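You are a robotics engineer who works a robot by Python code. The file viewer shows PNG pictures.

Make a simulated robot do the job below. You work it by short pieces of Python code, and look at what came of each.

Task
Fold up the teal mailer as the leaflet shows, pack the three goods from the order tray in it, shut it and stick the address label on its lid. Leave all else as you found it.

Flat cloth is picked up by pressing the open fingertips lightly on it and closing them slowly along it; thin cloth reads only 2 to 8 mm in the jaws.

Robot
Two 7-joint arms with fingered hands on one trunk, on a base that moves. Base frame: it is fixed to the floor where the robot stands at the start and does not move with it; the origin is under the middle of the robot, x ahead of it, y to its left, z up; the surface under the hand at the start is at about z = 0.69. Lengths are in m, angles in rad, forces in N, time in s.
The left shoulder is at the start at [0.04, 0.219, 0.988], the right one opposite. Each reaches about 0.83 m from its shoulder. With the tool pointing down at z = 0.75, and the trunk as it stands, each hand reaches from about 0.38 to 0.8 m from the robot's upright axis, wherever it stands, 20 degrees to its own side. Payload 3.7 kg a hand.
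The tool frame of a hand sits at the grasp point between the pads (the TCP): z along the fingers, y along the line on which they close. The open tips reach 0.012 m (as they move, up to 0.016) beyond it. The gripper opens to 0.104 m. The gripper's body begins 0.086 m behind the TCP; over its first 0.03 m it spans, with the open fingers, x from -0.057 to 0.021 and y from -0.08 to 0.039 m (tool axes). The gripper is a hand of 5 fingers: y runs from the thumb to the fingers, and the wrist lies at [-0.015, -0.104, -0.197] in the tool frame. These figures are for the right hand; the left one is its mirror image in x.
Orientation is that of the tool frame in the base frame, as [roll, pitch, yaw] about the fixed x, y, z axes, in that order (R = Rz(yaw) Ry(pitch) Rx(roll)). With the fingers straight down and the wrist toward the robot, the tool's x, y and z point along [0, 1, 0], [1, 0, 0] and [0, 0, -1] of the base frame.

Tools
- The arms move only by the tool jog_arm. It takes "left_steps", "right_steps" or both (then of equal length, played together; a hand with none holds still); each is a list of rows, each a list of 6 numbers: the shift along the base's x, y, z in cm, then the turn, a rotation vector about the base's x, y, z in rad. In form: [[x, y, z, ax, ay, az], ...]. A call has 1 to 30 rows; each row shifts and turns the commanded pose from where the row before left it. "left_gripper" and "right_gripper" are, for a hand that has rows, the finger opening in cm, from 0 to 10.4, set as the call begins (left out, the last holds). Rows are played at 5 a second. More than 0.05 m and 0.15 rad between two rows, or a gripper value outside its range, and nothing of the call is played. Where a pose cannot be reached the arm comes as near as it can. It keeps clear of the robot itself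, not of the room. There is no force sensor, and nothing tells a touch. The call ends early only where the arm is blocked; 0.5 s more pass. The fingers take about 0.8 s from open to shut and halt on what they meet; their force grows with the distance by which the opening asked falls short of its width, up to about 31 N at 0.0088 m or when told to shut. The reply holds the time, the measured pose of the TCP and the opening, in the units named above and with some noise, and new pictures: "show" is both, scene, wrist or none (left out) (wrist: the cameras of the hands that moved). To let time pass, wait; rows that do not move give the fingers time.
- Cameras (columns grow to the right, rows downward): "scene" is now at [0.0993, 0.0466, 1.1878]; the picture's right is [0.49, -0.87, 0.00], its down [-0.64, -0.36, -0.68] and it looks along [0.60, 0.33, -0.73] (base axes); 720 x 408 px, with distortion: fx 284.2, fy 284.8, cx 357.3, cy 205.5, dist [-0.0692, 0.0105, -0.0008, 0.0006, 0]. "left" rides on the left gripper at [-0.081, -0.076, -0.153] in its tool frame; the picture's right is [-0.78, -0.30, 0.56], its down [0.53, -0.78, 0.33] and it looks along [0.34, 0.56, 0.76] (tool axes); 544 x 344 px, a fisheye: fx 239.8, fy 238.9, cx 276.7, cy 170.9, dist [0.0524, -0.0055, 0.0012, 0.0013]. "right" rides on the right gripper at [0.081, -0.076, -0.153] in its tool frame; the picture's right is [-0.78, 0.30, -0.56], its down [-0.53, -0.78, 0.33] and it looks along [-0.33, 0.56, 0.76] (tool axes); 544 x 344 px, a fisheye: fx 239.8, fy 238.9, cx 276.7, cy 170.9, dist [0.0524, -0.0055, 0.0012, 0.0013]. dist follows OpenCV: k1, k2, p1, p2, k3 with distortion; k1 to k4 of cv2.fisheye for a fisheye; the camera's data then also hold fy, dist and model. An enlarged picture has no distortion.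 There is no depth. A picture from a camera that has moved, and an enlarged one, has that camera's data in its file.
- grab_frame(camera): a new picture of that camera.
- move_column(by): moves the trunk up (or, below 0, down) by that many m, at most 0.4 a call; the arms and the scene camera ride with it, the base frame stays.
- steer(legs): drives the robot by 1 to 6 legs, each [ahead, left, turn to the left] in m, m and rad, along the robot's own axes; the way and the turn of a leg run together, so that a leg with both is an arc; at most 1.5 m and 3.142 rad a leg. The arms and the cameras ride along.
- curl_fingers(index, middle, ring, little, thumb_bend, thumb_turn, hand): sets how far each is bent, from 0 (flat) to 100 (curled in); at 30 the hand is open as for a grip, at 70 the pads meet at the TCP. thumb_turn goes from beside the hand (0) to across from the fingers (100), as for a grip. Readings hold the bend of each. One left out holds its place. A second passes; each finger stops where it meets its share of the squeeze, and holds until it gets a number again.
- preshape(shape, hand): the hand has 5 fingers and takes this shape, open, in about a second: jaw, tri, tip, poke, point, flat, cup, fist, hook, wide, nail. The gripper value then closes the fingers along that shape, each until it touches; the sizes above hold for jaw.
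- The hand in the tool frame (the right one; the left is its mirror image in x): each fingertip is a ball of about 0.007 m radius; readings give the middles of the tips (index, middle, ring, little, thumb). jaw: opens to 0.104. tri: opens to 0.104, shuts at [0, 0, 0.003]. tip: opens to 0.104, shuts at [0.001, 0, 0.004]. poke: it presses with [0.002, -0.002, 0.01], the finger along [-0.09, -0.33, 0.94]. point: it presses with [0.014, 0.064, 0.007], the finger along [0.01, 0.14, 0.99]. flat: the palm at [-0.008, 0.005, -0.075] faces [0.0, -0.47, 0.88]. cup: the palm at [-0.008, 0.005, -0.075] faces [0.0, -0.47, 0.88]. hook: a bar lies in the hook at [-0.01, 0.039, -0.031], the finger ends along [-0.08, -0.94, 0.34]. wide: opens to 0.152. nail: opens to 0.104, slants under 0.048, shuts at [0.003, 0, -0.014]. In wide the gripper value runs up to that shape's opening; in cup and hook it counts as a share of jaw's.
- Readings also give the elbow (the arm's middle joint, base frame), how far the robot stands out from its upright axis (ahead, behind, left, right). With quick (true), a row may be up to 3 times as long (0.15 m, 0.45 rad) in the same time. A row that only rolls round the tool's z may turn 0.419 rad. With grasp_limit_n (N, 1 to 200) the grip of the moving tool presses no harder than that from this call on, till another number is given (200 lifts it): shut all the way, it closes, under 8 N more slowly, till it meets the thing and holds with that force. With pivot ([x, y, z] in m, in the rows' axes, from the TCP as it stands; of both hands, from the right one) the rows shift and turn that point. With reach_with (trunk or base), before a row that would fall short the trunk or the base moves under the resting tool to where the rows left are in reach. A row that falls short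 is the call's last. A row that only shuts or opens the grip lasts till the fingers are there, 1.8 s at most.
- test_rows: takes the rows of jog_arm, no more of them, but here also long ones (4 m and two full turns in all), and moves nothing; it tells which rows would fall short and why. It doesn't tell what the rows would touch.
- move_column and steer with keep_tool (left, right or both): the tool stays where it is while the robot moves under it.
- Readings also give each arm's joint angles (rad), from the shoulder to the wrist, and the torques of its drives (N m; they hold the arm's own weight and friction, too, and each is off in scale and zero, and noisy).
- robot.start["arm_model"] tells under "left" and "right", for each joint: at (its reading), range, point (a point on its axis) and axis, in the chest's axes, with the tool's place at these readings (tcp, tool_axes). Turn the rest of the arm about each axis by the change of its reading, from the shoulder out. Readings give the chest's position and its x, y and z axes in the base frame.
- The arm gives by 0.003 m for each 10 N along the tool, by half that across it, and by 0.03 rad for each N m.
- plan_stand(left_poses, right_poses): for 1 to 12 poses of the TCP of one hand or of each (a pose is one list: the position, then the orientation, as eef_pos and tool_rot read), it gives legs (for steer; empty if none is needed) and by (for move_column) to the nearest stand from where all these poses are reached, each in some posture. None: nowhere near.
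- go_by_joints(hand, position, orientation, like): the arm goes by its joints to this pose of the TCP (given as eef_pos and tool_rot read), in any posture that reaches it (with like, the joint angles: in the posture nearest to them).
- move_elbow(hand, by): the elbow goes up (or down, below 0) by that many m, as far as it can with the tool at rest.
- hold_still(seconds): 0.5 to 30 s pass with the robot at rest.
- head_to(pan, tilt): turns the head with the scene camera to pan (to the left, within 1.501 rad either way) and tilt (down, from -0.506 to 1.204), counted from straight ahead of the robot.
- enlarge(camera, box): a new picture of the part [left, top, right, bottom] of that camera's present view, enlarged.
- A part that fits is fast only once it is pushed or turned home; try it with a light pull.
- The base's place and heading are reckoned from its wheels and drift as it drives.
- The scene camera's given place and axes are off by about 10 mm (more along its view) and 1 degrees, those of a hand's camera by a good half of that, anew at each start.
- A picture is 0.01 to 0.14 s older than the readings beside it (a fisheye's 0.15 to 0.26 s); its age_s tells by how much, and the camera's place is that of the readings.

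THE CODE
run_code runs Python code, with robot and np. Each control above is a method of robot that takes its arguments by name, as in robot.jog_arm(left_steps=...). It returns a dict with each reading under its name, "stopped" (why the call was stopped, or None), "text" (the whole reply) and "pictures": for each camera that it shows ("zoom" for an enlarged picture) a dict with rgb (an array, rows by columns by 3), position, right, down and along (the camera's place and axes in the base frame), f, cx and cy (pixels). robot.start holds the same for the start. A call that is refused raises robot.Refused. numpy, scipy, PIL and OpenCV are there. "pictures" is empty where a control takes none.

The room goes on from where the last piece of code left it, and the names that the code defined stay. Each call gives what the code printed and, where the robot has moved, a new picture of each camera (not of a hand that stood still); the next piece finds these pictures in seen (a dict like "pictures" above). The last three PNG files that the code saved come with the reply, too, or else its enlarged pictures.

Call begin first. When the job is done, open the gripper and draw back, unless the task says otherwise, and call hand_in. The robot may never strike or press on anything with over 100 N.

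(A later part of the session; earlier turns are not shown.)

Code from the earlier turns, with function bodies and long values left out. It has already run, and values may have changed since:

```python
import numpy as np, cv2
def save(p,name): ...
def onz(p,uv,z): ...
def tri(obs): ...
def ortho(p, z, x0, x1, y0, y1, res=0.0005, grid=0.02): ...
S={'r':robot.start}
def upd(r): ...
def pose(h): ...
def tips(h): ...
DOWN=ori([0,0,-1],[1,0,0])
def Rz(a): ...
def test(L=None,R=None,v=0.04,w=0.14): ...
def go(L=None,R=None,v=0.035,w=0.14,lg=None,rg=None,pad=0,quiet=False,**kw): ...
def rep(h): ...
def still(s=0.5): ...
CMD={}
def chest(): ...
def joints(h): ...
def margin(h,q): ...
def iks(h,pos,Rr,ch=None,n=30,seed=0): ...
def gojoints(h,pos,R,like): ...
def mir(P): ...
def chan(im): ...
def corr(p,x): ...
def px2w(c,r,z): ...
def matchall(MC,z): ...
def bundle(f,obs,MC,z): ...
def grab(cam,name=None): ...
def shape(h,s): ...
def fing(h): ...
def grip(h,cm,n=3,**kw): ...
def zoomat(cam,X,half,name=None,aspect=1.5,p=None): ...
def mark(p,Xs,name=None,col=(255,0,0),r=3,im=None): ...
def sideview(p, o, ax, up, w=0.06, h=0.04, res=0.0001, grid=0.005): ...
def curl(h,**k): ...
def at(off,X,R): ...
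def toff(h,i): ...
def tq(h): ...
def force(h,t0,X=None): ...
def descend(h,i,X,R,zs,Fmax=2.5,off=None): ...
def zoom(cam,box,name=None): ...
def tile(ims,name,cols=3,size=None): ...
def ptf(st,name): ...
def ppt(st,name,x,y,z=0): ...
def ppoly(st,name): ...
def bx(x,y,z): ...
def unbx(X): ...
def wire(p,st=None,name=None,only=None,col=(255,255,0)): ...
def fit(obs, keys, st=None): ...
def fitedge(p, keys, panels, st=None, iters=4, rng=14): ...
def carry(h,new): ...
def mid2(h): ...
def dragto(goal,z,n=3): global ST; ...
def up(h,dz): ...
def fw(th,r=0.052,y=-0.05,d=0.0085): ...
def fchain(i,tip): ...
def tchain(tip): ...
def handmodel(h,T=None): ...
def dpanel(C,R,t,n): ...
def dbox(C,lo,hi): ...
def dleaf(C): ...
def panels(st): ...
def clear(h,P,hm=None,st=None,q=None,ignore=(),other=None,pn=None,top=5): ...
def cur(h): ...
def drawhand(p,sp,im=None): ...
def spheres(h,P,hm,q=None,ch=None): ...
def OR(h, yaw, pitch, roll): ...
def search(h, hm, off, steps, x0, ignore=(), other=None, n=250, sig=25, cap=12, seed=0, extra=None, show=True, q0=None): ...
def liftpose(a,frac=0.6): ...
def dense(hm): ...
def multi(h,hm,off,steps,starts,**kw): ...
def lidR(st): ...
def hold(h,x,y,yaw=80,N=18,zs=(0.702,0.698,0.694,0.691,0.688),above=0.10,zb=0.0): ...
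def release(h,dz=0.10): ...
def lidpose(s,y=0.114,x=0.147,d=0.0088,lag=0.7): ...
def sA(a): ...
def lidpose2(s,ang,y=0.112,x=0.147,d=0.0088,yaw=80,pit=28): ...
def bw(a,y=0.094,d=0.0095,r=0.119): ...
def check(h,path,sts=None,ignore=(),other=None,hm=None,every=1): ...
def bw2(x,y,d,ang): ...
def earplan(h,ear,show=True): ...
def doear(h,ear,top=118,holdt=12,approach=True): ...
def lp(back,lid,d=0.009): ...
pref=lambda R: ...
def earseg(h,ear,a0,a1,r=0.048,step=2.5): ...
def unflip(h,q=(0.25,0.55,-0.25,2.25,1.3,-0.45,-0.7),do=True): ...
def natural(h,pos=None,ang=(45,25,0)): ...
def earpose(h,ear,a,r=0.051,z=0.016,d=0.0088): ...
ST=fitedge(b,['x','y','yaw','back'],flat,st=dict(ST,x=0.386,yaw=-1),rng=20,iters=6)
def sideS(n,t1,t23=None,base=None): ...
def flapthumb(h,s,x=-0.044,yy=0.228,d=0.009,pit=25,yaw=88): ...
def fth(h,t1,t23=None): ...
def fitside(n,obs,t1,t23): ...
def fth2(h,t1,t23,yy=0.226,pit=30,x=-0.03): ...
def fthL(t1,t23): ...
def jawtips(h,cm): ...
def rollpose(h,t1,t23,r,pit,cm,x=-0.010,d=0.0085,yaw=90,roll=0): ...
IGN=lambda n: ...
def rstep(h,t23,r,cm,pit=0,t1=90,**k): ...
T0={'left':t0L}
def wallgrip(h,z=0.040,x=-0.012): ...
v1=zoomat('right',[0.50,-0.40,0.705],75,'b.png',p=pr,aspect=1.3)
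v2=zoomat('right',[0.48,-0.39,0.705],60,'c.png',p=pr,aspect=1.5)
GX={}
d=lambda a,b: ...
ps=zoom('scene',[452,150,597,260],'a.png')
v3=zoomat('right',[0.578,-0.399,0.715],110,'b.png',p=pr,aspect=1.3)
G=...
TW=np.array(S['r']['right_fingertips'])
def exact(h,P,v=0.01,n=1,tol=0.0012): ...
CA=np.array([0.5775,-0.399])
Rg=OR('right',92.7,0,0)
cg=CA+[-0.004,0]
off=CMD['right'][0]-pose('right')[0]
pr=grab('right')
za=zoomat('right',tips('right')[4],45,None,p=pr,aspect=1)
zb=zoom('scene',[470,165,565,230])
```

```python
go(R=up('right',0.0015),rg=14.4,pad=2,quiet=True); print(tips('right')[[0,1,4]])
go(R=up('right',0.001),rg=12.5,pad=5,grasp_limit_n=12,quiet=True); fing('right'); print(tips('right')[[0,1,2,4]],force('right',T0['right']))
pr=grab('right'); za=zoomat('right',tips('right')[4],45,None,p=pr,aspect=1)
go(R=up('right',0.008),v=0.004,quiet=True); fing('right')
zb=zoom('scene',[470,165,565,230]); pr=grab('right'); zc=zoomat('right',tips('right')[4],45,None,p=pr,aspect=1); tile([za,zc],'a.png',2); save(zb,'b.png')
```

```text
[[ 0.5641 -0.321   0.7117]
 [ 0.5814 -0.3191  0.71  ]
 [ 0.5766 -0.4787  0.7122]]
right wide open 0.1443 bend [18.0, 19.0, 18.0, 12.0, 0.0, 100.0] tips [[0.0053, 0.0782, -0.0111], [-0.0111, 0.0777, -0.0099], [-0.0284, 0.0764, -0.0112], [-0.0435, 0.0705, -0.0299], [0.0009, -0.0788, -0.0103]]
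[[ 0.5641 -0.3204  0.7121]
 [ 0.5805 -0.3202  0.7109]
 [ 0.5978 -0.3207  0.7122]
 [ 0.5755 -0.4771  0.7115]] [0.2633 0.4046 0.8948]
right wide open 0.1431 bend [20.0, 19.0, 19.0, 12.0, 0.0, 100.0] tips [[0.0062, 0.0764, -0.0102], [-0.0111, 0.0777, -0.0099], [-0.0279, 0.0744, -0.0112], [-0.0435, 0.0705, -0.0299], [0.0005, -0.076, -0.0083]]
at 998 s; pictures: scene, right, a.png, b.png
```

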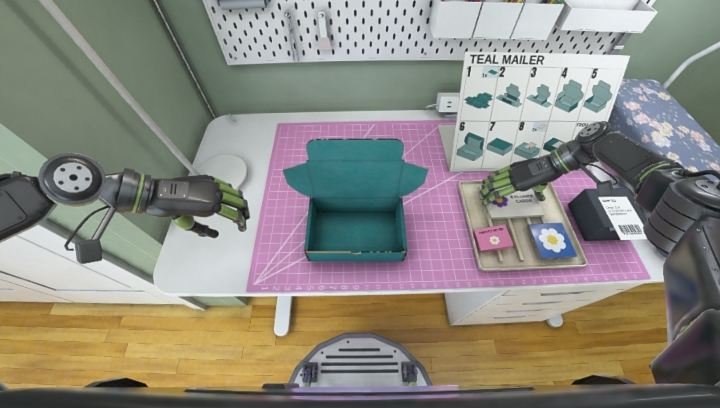

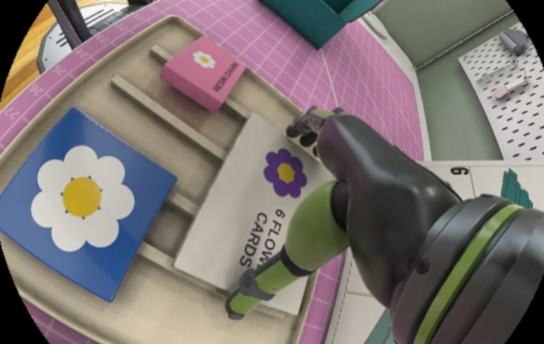

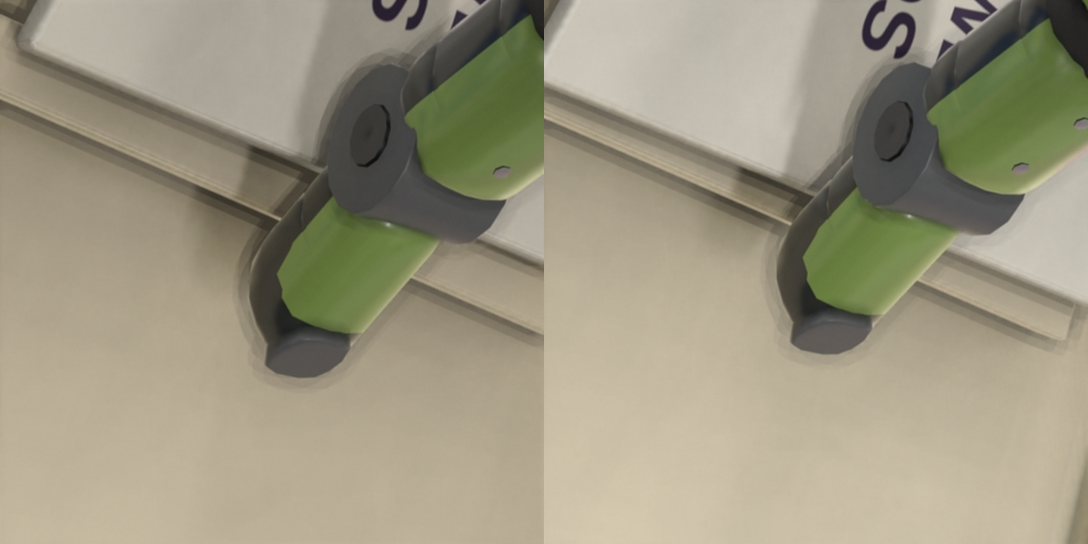

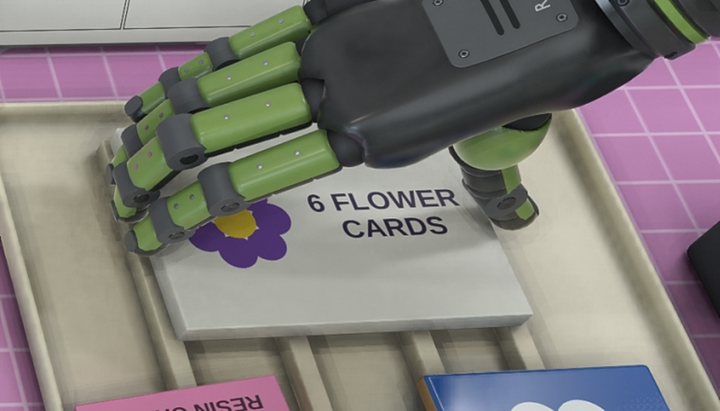

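```python
print(pose('right')[0],CMD['right'][0],tips('right'))
zb=zoom('scene',[470,165,565,230],'a.png'); pr=grab('right'); zc=zoomat('right',[0.56,-0.40,0.715],130,'b.png',p=pr,aspect=1)
pl=grab('left'); zl=zoomat('left',[0.56,-0.38,0.715],22,'c.png',p=pl)
```

```text
[ 0.5731 -0.3983  0.7097] [ 0.5722 -0.4005  0.7095] [[ 0.5635 -0.3222  0.7199]
 [ 0.5807 -0.3202  0.7197]
 [ 0.5976 -0.3227  0.721 ]
 [ 0.6134 -0.3259  0.7397]
 [ 0.576  -0.4742  0.718 ]]
at 998 s; pictures: a.png, b.png, c.png
```

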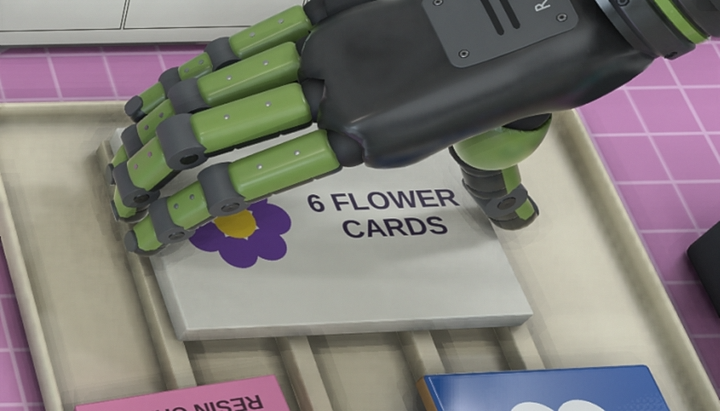

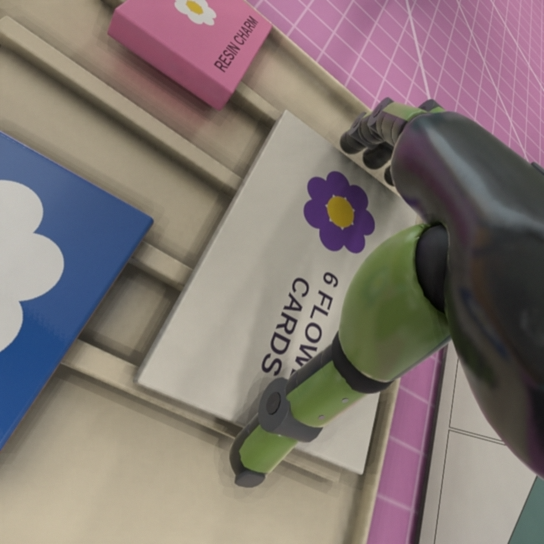

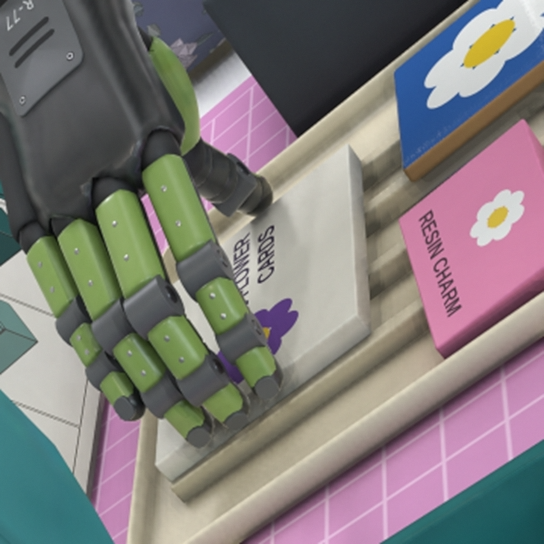

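```python
for k,o in {'FL':[(zb,(186,329)),(zc,(286,110)),(zl,(360,316))],'FR':[(zb,(531,315)),(zc,(137,383)),(zl,(347,145))],'BL':[(zb,(116,129)),(zl,(157,462))],'FLb':[(zb,(181,340)),(zl,(371,334))],'pinkBR':[(zb,(276,376)),(zc,(231,91)),(zl,(400,217))]}.items():
    X,e=tri(o); print(k,X,np.round(np.array(e)*1000,1))
for z in (0.714,0.72,0.726): print(z,onz(zc,[(137,383),(361,473)],z).round(4).tolist(),onz(zl,[(360,316),(157,462)],z).round(4).tolist())
```

```text
FL [ 0.525  -0.33    0.7109] [0.4 0.7 0.9]
FR [ 0.5314 -0.4708  0.7101] [0.9 0.5 0.6]
BL [ 0.6223 -0.3253  0.7125] [0.2 0.2]
FLb [ 0.5258 -0.3323  0.7013] [0. 0.]
pinkBR [ 0.4983 -0.3531  0.7217] [0.3 0.4 0.3]
0.714 [[0.5306, -0.4715, 0.714], [0.6286, -0.4671, 0.714]] [[0.5216, -0.3217, 0.714], [0.6204, -0.3217, 0.714]]
0.72 [[0.5295, -0.4719, 0.72], [0.6237, -0.4677, 0.72]] [[0.5172, -0.308, 0.72], [0.6139, -0.3081, 0.72]]
0.726 [[0.5285, -0.4723, 0.726], [0.6188, -0.4683, 0.726]] [[0.5127, -0.2943, 0.726], [0.6074, -0.2944, 0.726]]
at 998 s; pictures: none, as the robot has not moved
```

```python
T=tips('right')
for k,i,o in [('thumbIP',4,[(zb,(503,209)),(zc,(274,403)),(zl,(243,200))]),('indexDIP',0,[(zb,(172,237)),(zl,(243,318))]),('indexPIP',0,[(zb,(230,207)),(zl,(217,258))])]:
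    X,e=tri(o); print(k,X,np.round(np.array(e)*1000,1),'rel',np.round((X-T[i])*1000,1))
go(R=up('right',0.012),rg=15.2,v=0.01,pad=3)
pr=grab('right'); zc=zoomat('right',[0.56,-0.40,0.705],130,None,p=pr,aspect=1)
save(ortho(zc,0.7015,0.49,0.66,-0.50,-0.30,res=0.00025,grid=0.01),'a.png')
```

```text
thumbIP [ 0.5746 -0.462   0.724 ] [4.  1.9 2.9] rel [-1.4 12.3  6. ]
indexDIP [ 0.5541 -0.3212  0.738 ] [2.4 2.4] rel [-9.3  1.1 18.1]
indexPIP [ 0.555  -0.3371  0.7553] [1.1 1.1] rel [ -8.5 -14.9  35.3]
right pos [ 0.575  -0.3984  0.7211] err mm [ 2.8  2.1 -0.4] rot err [ 0.001 -0.001 -0.002] open 0.1518
at 999 s; pictures: scene, right, a.png
```

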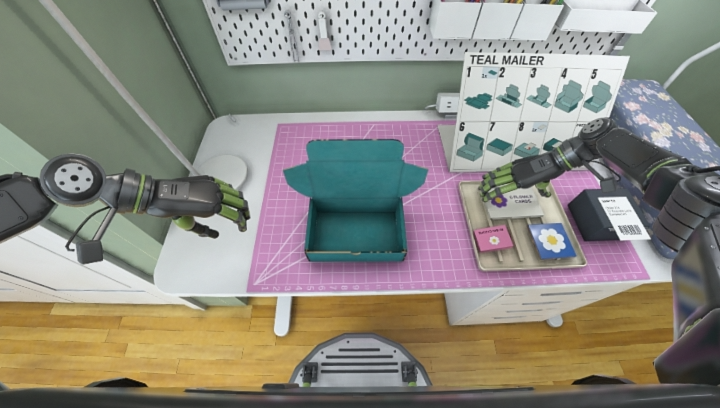

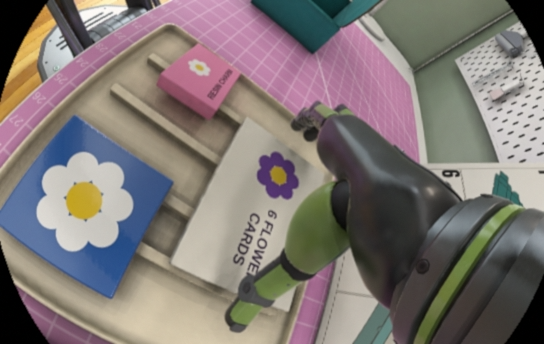

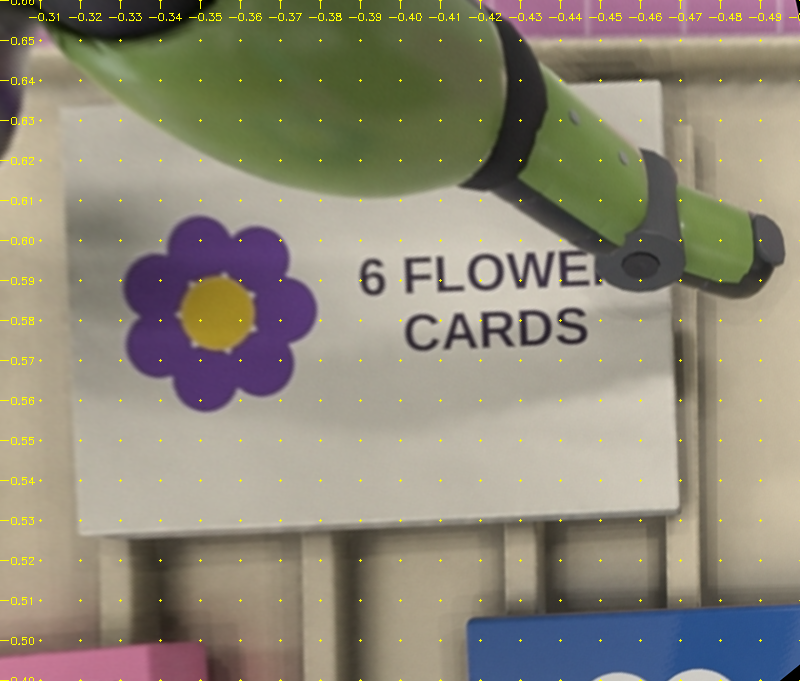

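```python
go(R=up('right',0.03),quiet=True)
ims=[]
for f,t in [(13,0),(10,15),(6,28)]:
    upd(robot.curl_fingers(hand='right',index=f,middle=f,ring=f,little=f,thumb_bend=t,thumb_turn=100)); still(0.5); fing('right')
    pr=grab('right'); ims.append(zoomat('right',tips('right')[4],60,None,p=pr,aspect=1))
    ims.append(zoom('scene',[470,135,570,215]))
tile(ims,'a.png',2)
```

```text
right fingers open 0.1385 bend [16.0, 19.0, 13.0, 12.0, 11.0, 94.0] tips [[0.0089, 0.0786, -0.0071], [-0.0108, 0.0782, -0.0019], [-0.0299, 0.0823, -0.0109], [-0.0495, 0.0687, -0.0282], [0.0022, -0.0738, -0.0046]]
right fingers open 0.1426 bend [10.0, 11.0, 10.0, 9.0, 21.0, 100.0] tips [[0.0096, 0.0854, -0.013], [-0.0114, 0.0897, -0.0075], [-0.0308, 0.0857, -0.0143], [-0.0502, 0.0718, -0.0306], [0.0001, -0.0722, -0.0042]]
right fingers open 0.1404 bend [3.0, 6.0, 6.0, 2.0, 30.0, 99.0] tips [[0.0104, 0.0926, -0.0192], [-0.0117, 0.0978, -0.0124], [-0.0309, 0.0908, -0.0167], [-0.052, 0.0755, -0.0335], [-0.0005, -0.061, 0.0009]]
at 1004 s; pictures: scene, right, a.png
```

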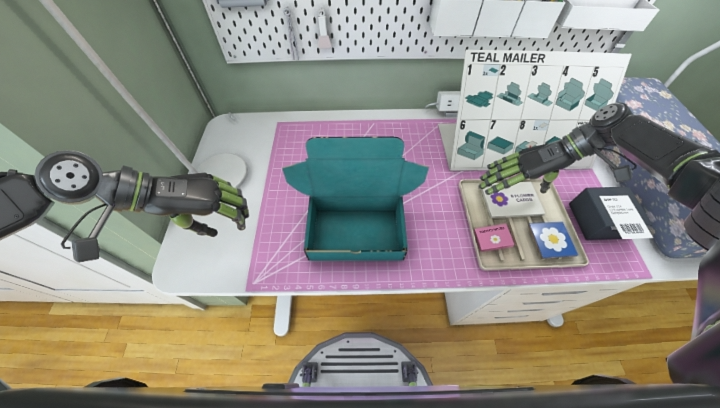

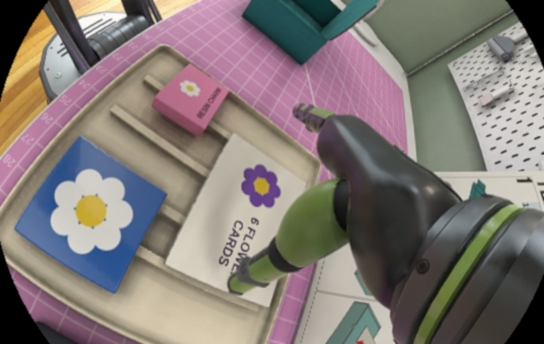

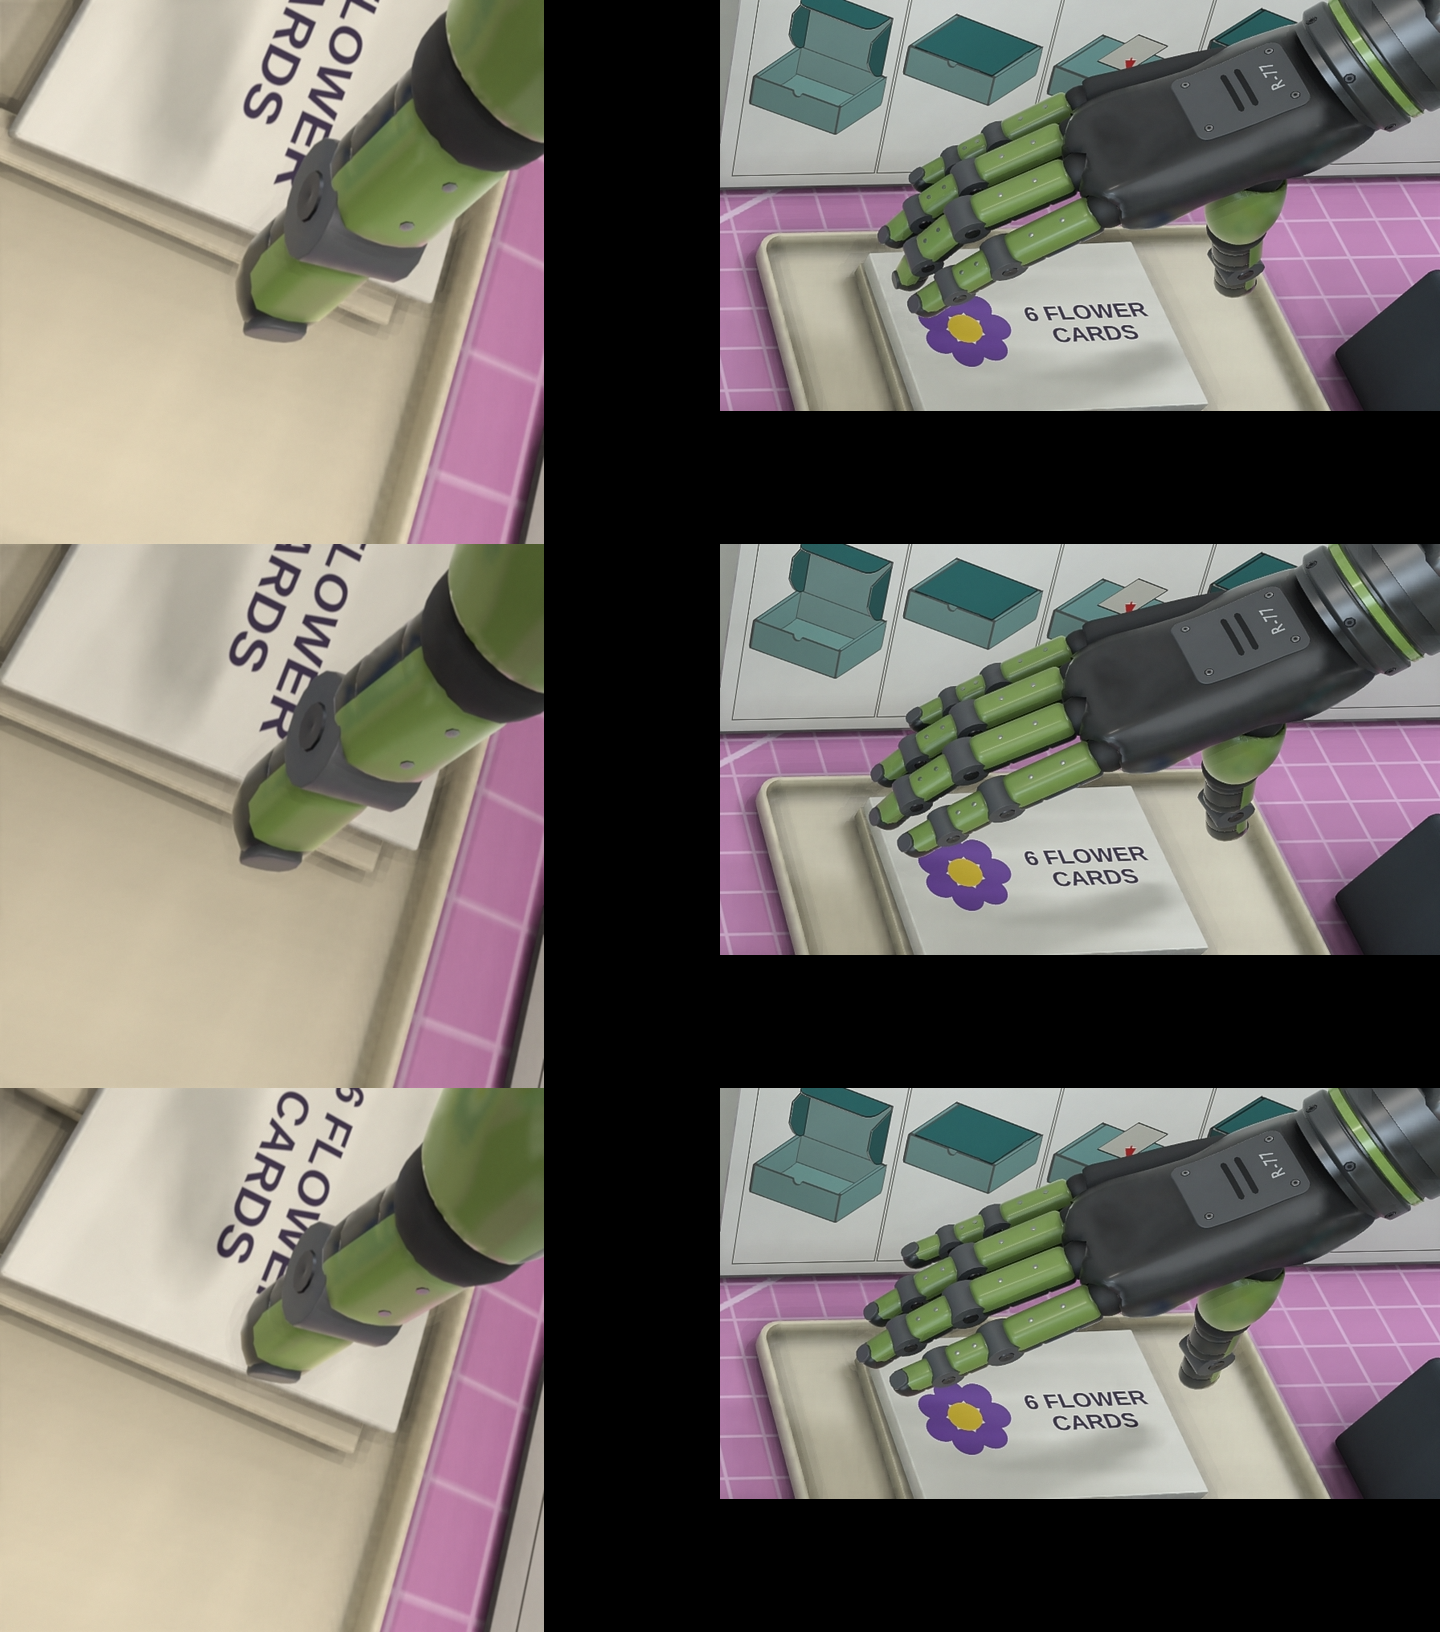

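```python
shape('right','tip'); grip('right',10.4,grasp_limit_n=200)
CA=np.array([0.5772,-0.3983]); Rg=OR('right',2.9,0,0)
go(R=[(np.array([0.56,-0.40,0.80]),OR('right',60,0,0)),(np.r_[CA,0.77],Rg)]); print(joints('right'))
fing('right'); 
def pinchmid(h): return (toff(h,0)+toff(h,4))/2
exact('right',at(pinchmid('right'),np.r_[CA+[-0.0007,0],0.726],Rg))
print(tips('right'))
pr=grab('right'); za=zoomat('right',[0.575,-0.398,0.715],110,'a.png',p=pr,aspect=1)
pl=grab('left'); zl=zoomat('left',[0.575,-0.398,0.73],22,'b.png',p=pl)
zb=zoom('scene',[470,150,565,230],'c.png')
```

```text
right tip open 0.0915 bend [31.0, 92.0, 93.0, 91.0, 33.0, 98.0] tips [[-0.0003, 0.0589, 0.0022], [-0.0082, -0.0037, -0.0462], [-0.0251, -0.0074, -0.0522], [-0.0356, -0.0082, -0.0544], [-0.0002, -0.0595, 0.0017]]
right tip open 0.0914 bend [31.0, 93.0, 95.0, 96.0, 34.0, 97.0] tips [[-0.0002, 0.0579, 0.0017], [-0.0097, -0.0048, -0.0465], [-0.0255, -0.0073, -0.0549], [-0.0369, -0.0083, -0.0621], [-0.0002, -0.0595, 0.0017]]
right pos [ 0.5792 -0.3958  0.7689] err mm [ 2.   2.5 -1.1] rot err [0.004 0.003 0.002] open 0.0914
[ 1.356  1.244 -1.841  1.667  0.981 -0.553  0.738]
right tip open 0.0914 bend [31.0, 93.0, 95.0, 96.0, 34.0, 97.0] tips [[-0.0002, 0.0579, 0.0017], [-0.0097, -0.0048, -0.0465], [-0.0255, -0.0073, -0.0549], [-0.0369, -0.0083, -0.0621], [0.0002, -0.0595, 0.0025]]
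right at [ 0.5776 -0.3976  0.7296] err [0.3 0.6 1.5]
[[ 0.6354 -0.3947  0.7277]
 [ 0.5735 -0.4078  0.7761]
 [ 0.5718 -0.4237  0.7844]
 [ 0.5715 -0.4352  0.7916]
 [ 0.5182 -0.4007  0.7273]]
at 1016 s; pictures: scene, right, a.png, b.png, c.png
```

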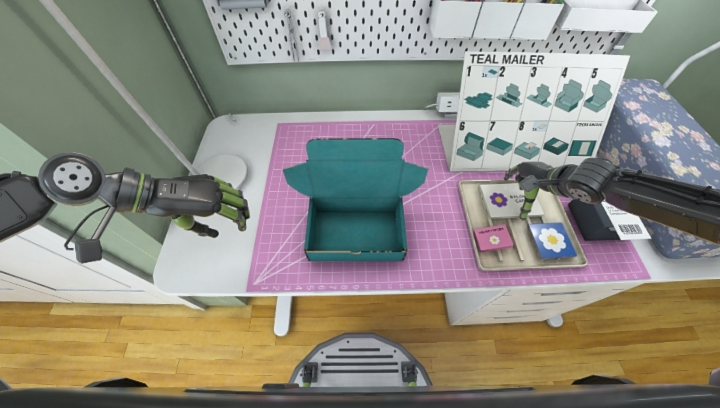

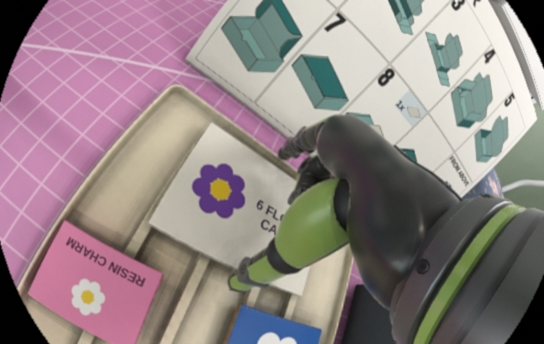

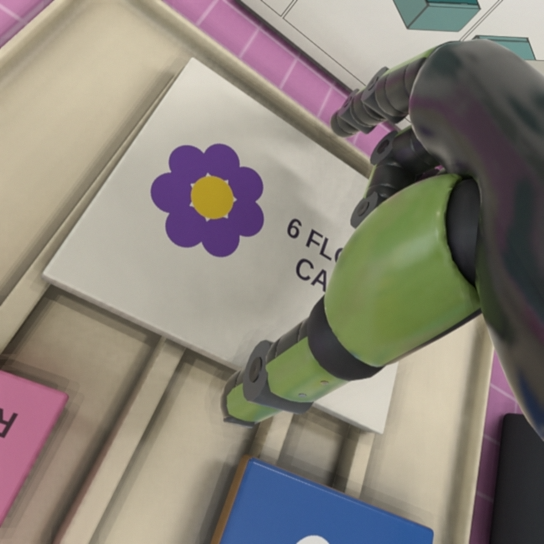

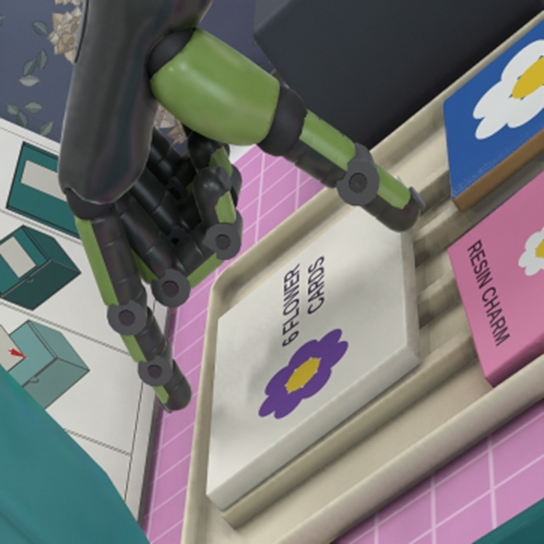

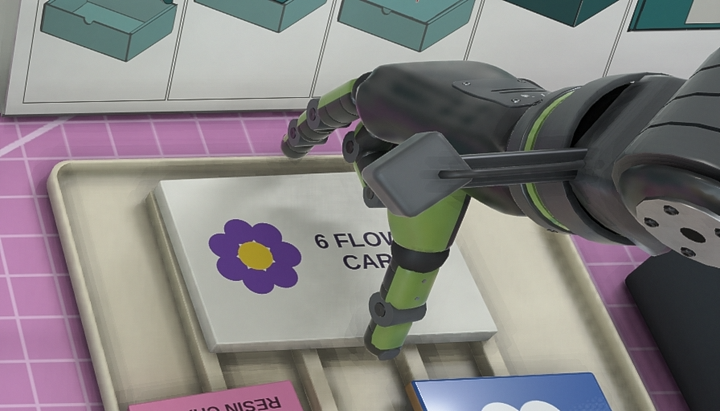

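```python
im=sideview(zl,[0.577,-0.396,0.745],[-1,0,0],[0,0,1],w=0.18,h=0.12,res=0.0002,grid=0.01); save(im,'a.png')
for k,o in {'FL':[(zb,(220,343)),(za,(43,274)),(zl,(421,350))],'FR':[(zb,(497,331)),(za,(382,431))],'BL':[(zb,(161,181)),(za,(194,58)),(zl,(206,493))]}.items():
    X,e=tri(o); print(k,X,np.round(np.array(e)*1000,1))
```

```text
FL [ 0.5243 -0.3309  0.7079] [2.9 0.9 2.7]
FR [ 0.5303 -0.4677  0.7131] [0.6 0.6]
BL [ 0.6239 -0.3261  0.7115] [0.4 0.2 0.3]
at 1016 s; pictures: a.png
```

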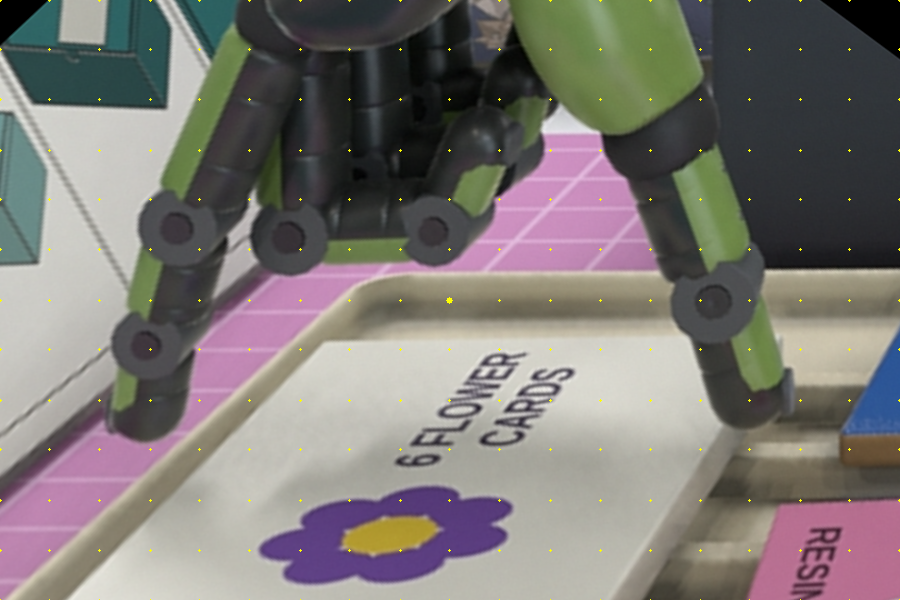

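```python
still(); T0['right']=tq('right')
go(R=up('right',-0.012),v=0.006,quiet=True); dz=0.7062-tips('right')[[0,4],2].mean(); go(R=up('right',dz),v=0.003,pad=1,quiet=True)
print(tips('right')[[0,4]],force('right',T0['right']))
pl=grab('left'); zl=zoomat('left',[0.575,-0.398,0.72],18,None,p=pl); i1=sideview(zl,[0.577,-0.396,0.72],[-1,0,0],[0,0,1],w=0.16,h=0.06,res=0.0002,grid=0.01)
grip('right',8.0,n=5,grasp_limit_n=14); print(tips('right')[[0,4]])
go(R=up('right',0.012),v=0.004,quiet=True); fing('right')
zl=zoomat('left',[0.575,-0.398,0.72],18,None,p=pl); i2=sideview(zl,[0.577,-0.396,0.72],[-1,0,0],[0,0,1],w=0.16,h=0.06,res=0.0002,grid=0.01)
tile([i1,i2],'a.png',1); zb=zoom('scene',[470,150,565,230],'c.png')
```

```text
[[ 0.6368 -0.3951  0.7038]
 [ 0.5189 -0.4007  0.7048]] [ 0.6626 -0.0723 -0.6646]
right tip open 0.0908 bend [36.0, 100.0, 100.0, 100.0, 33.0, 97.0] tips [[-0.0009, 0.0511, 0.0041], [-0.0088, -0.0027, -0.0572], [-0.0251, -0.0062, -0.064], [-0.0366, -0.0072, -0.0689], [-0.0001, -0.0595, 0.0026]]
[[ 0.6299 -0.3955  0.7017]
 [ 0.5194 -0.4007  0.7037]]
right tip open 0.0908 bend [36.0, 100.0, 100.0, 100.0, 33.0, 97.0] tips [[-0.0009, 0.0511, 0.0041], [-0.0086, -0.0023, -0.0581], [-0.0251, -0.0041, -0.0657], [-0.0371, -0.0061, -0.0704], [-0.0001, -0.0595, 0.0026]]
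at 1025 s; pictures: scene, right, a.png, c.png
```

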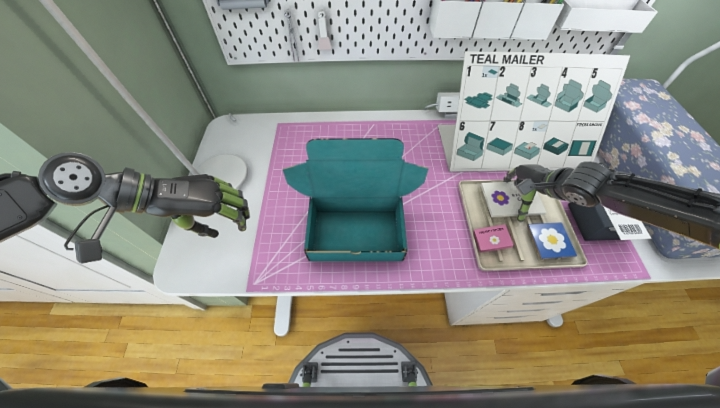

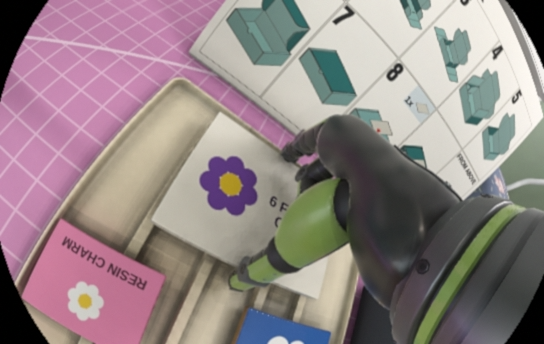

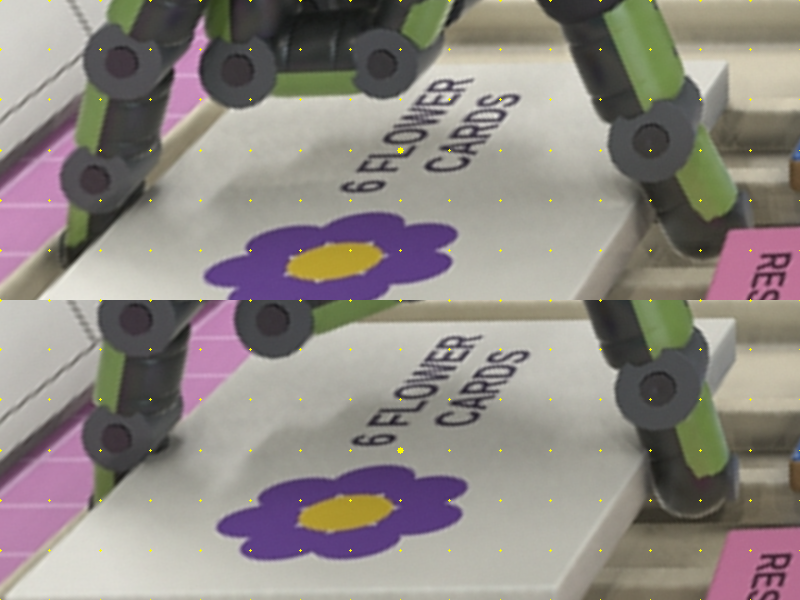

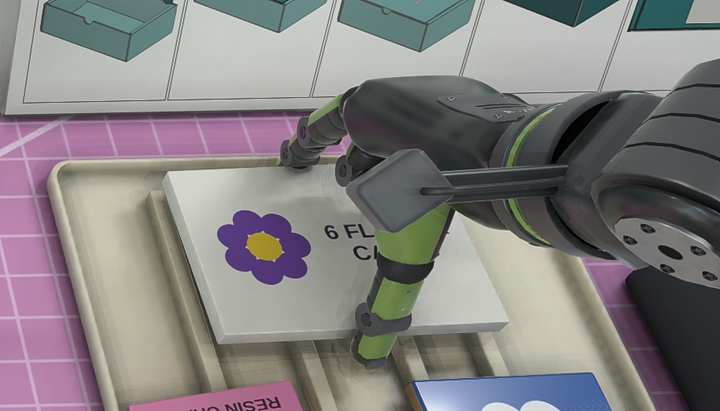

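```python
pm=pinchmid('right'); Rb=Rz(ST['yaw'])*DOWN
W=[at(pm,[0.565,-0.398,0.79],Rg),at(pm,[0.475,-0.30,0.795],Rg),at(pm,bx(-0.02,-0.12,0.10),Rb),at(pm,bx(-0.02,0,0.095),Rb),at(pm,bx(-0.002,0,0.078),Rb)]
check('right',W+[at(pm,bx(-0.002,0,0.04),Rb),at(pm,bx(-0.002,0,0.009),Rb)],other=cur('left'))
print(test(R=W)[:100])
go(R=W[:4],v=0.02); exact('right',W[4],n=2,tol=0.0008); fing('right'); print(unbx(tips('right')[[0,4]]),joints('right'))
p=zoom('scene',[285,150,425,275],'a.png')
pl=grab('left'); zl=zoomat('left',bx(0,0,0.06),60,'b.png',p=pl)
```

```text
0 [(56.8, 'indextip', 'goods'), (73.8, 'indextip', 'tray'), (88.1, 'indextip', 'leaflet')] 0.0 mg 0.77 j4 1.75
1 [(61.8, 'indextip', 'goods'), (78.8, 'indextip', 'tray'), (94.8, 'indextip', 'table')] 0.0 mg 0.29 j4 2.22
2 [(17.9, 'index', 'dustR'), (23.5, 'index', 'lid'), (29.0, 'indextip', 'sideR')] 0.0 mg 0.26 j4 2.25
3 [(17.8, 'index', 'lid'), (24.9, 'thumbtip', 'front'), (36.0, 'indextip', 'back')] 0.0 mg 0.36 j4 2.03
4 [(-0.6, 'index', 'lid'), (11.3, 'indextip', 'back'), (11.3, 'thumbtip', 'front')] 0.0 mg 0.43 j4 1.95
5 [(-5.9, 'thumb', 'front'), (-1.3, 'index', 'back'), (-1.1, 'index', 'lid')] 0.0 mg 0.51 j4 1.87
6 [(-7.7, 'thumb', 'front'), (-1.3, 'index', 'back'), (-0.3, 'indextip', 'base')] 0.0 mg 0.57 j4 1.8
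every row is in reach
right fingertips at the last pose, as now bent (base frame): [[0.453, 0.679, 0
right pos [0.4766 0.0052 0.7898] err mm [ 3.4  1.  -1.2] rot err [-0.    -0.001 -0.001] open 0.0905
right at [0.4919 0.0044 0.7748] err [0.7 0.3 0.8]
right tip open 0.0902 bend [36.0, 100.0, 100.0, 100.0, 34.0, 97.0] tips [[-0.0005, 0.0505, 0.0041], [-0.0086, -0.0023, -0.0581], [-0.0251, -0.0041, -0.0657], [-0.0371, -0.0061, -0.0704], [0.0004, -0.0591, 0.002]]
[[ 0.0534  0.0002  0.078 ]
 [-0.0562  0.0013  0.0801]] [ 1.189  0.321 -1.719  1.955  0.489 -1.557  1.726]
at 1034 s; pictures: scene, right, a.png, b.png
```

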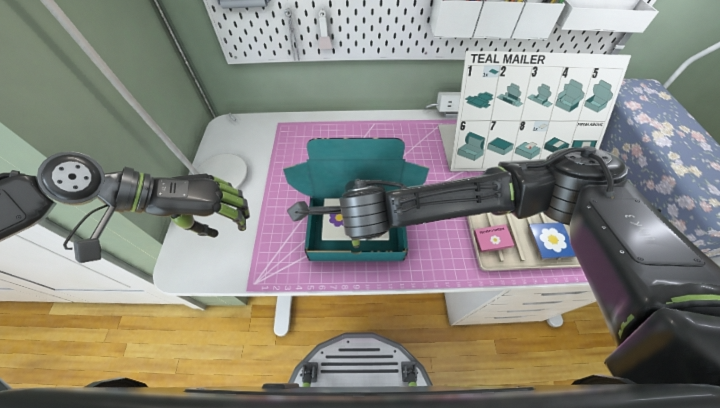

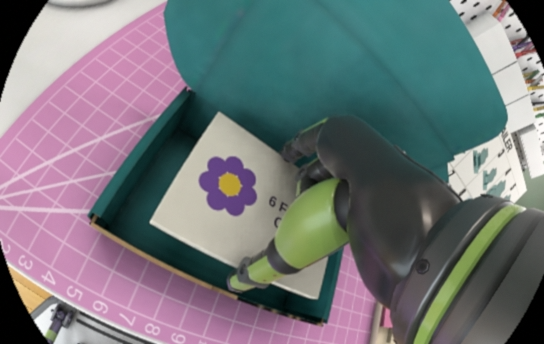

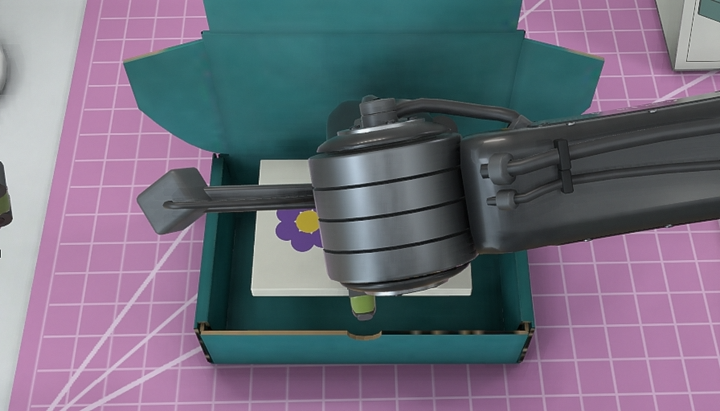

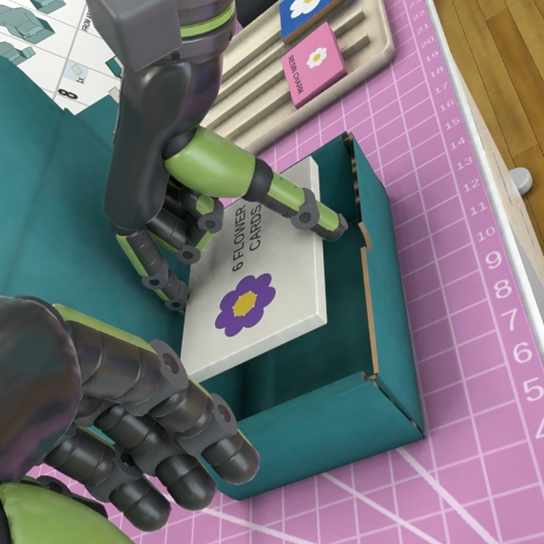

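```python
still(); T0['right']=tq('right')
go(R=up('right',-0.035),v=0.006,quiet=True); print(unbx(tips('right')[[0,4]]),force('right',T0['right']))
z1=zoomat('left',bx(0,0,0.05),55,None,p=pl)
go(R=up('right',-0.028),v=0.005,quiet=True); print(unbx(tips('right')[[0,4]]),force('right',T0['right']))
z2=zoomat('left',bx(0,0,0.05),55,None,p=pl); tile([z1,z2],'b.png',2)
p=zoom('scene',[285,150,425,275]); wire(p,ST,'a.png',only=['front','sideL','sideR','lid'])
```

```text
[[ 0.052  -0.0012  0.0407]
 [-0.0567  0.002   0.0429]] [ 0.2167 -0.1157  0.5299]
[[ 0.0525 -0.001   0.0151]
 [-0.0579 -0.0023  0.0175]] [ 1.3866  0.0163 -0.7027]
at 1037 s; pictures: scene, right, b.png, a.png
```

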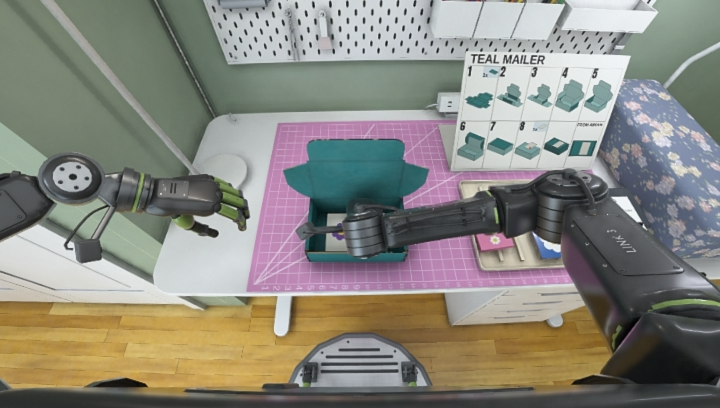

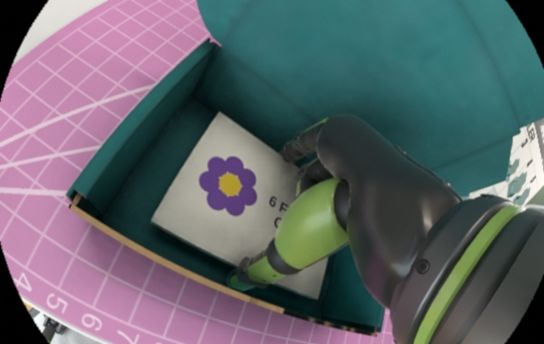

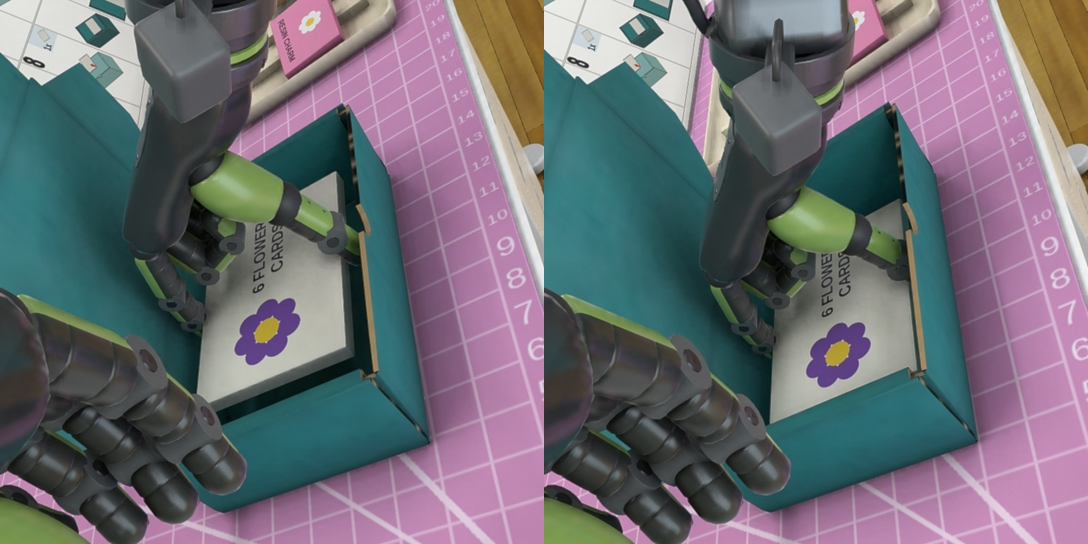

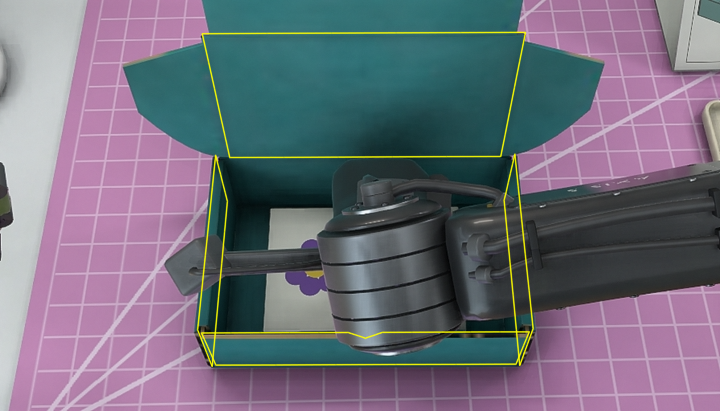

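```python
go(R=(CMD['right'][0]+[0.001,0,-0.006],CMD['right'][1]),v=0.003,quiet=True); print(unbx(tips('right')[[0,4]]),force('right',T0['right']))
grip('right',10.0,n=3); print(unbx(tips('right')[[0,4]]),force('right',T0['right']))
z1=zoomat('left',bx(0,0,0.05),55,None,p=pl)
go(R=up('right',0.016),v=0.003,quiet=True); fing('right'); print(unbx(tips('right')[[0,4]]),force('right',T0['right']))
z2=zoomat('left',bx(0,0,0.05),55,None,p=pl); tile([z1,z2],'b.png',2)
p=zoom('scene',[285,150,425,275]); wire(p,ST,'a.png',only=['front','sideL','sideR','lid'])
```

```text
[[ 0.0532  0.      0.0088]
 [-0.0579  0.0003  0.0114]] [ 1.3564  0.8099 -1.6166]
right tip open 0.0894 bend [34.0, 100.0, 100.0, 100.0, 35.0, 100.0] tips [[0.0002, 0.0547, 0.0036], [-0.0086, -0.0023, -0.0581], [-0.0251, -0.0041, -0.0657], [-0.0371, -0.0061, -0.0704], [0.0, -0.0624, 0.0001]]
[[ 0.0566  0.0004  0.0095]
 [-0.0605  0.0003  0.0132]] [ 1.7687  0.4531 -1.7058]
right tip open 0.098 bend [32.0, 94.0, 97.0, 98.0, 31.0, 97.0] tips [[0.0002, 0.0569, 0.0029], [-0.009, -0.0037, -0.0486], [-0.0246, -0.0061, -0.0573], [-0.0373, -0.0076, -0.0639], [0.0008, -0.058, 0.0014]]
[[ 0.0596  0.0004  0.0278]
 [-0.0553  0.0012  0.0293]] [-0.5478  0.3196  0.4154]
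at 1042 s; pictures: scene, right, b.png, a.png
```

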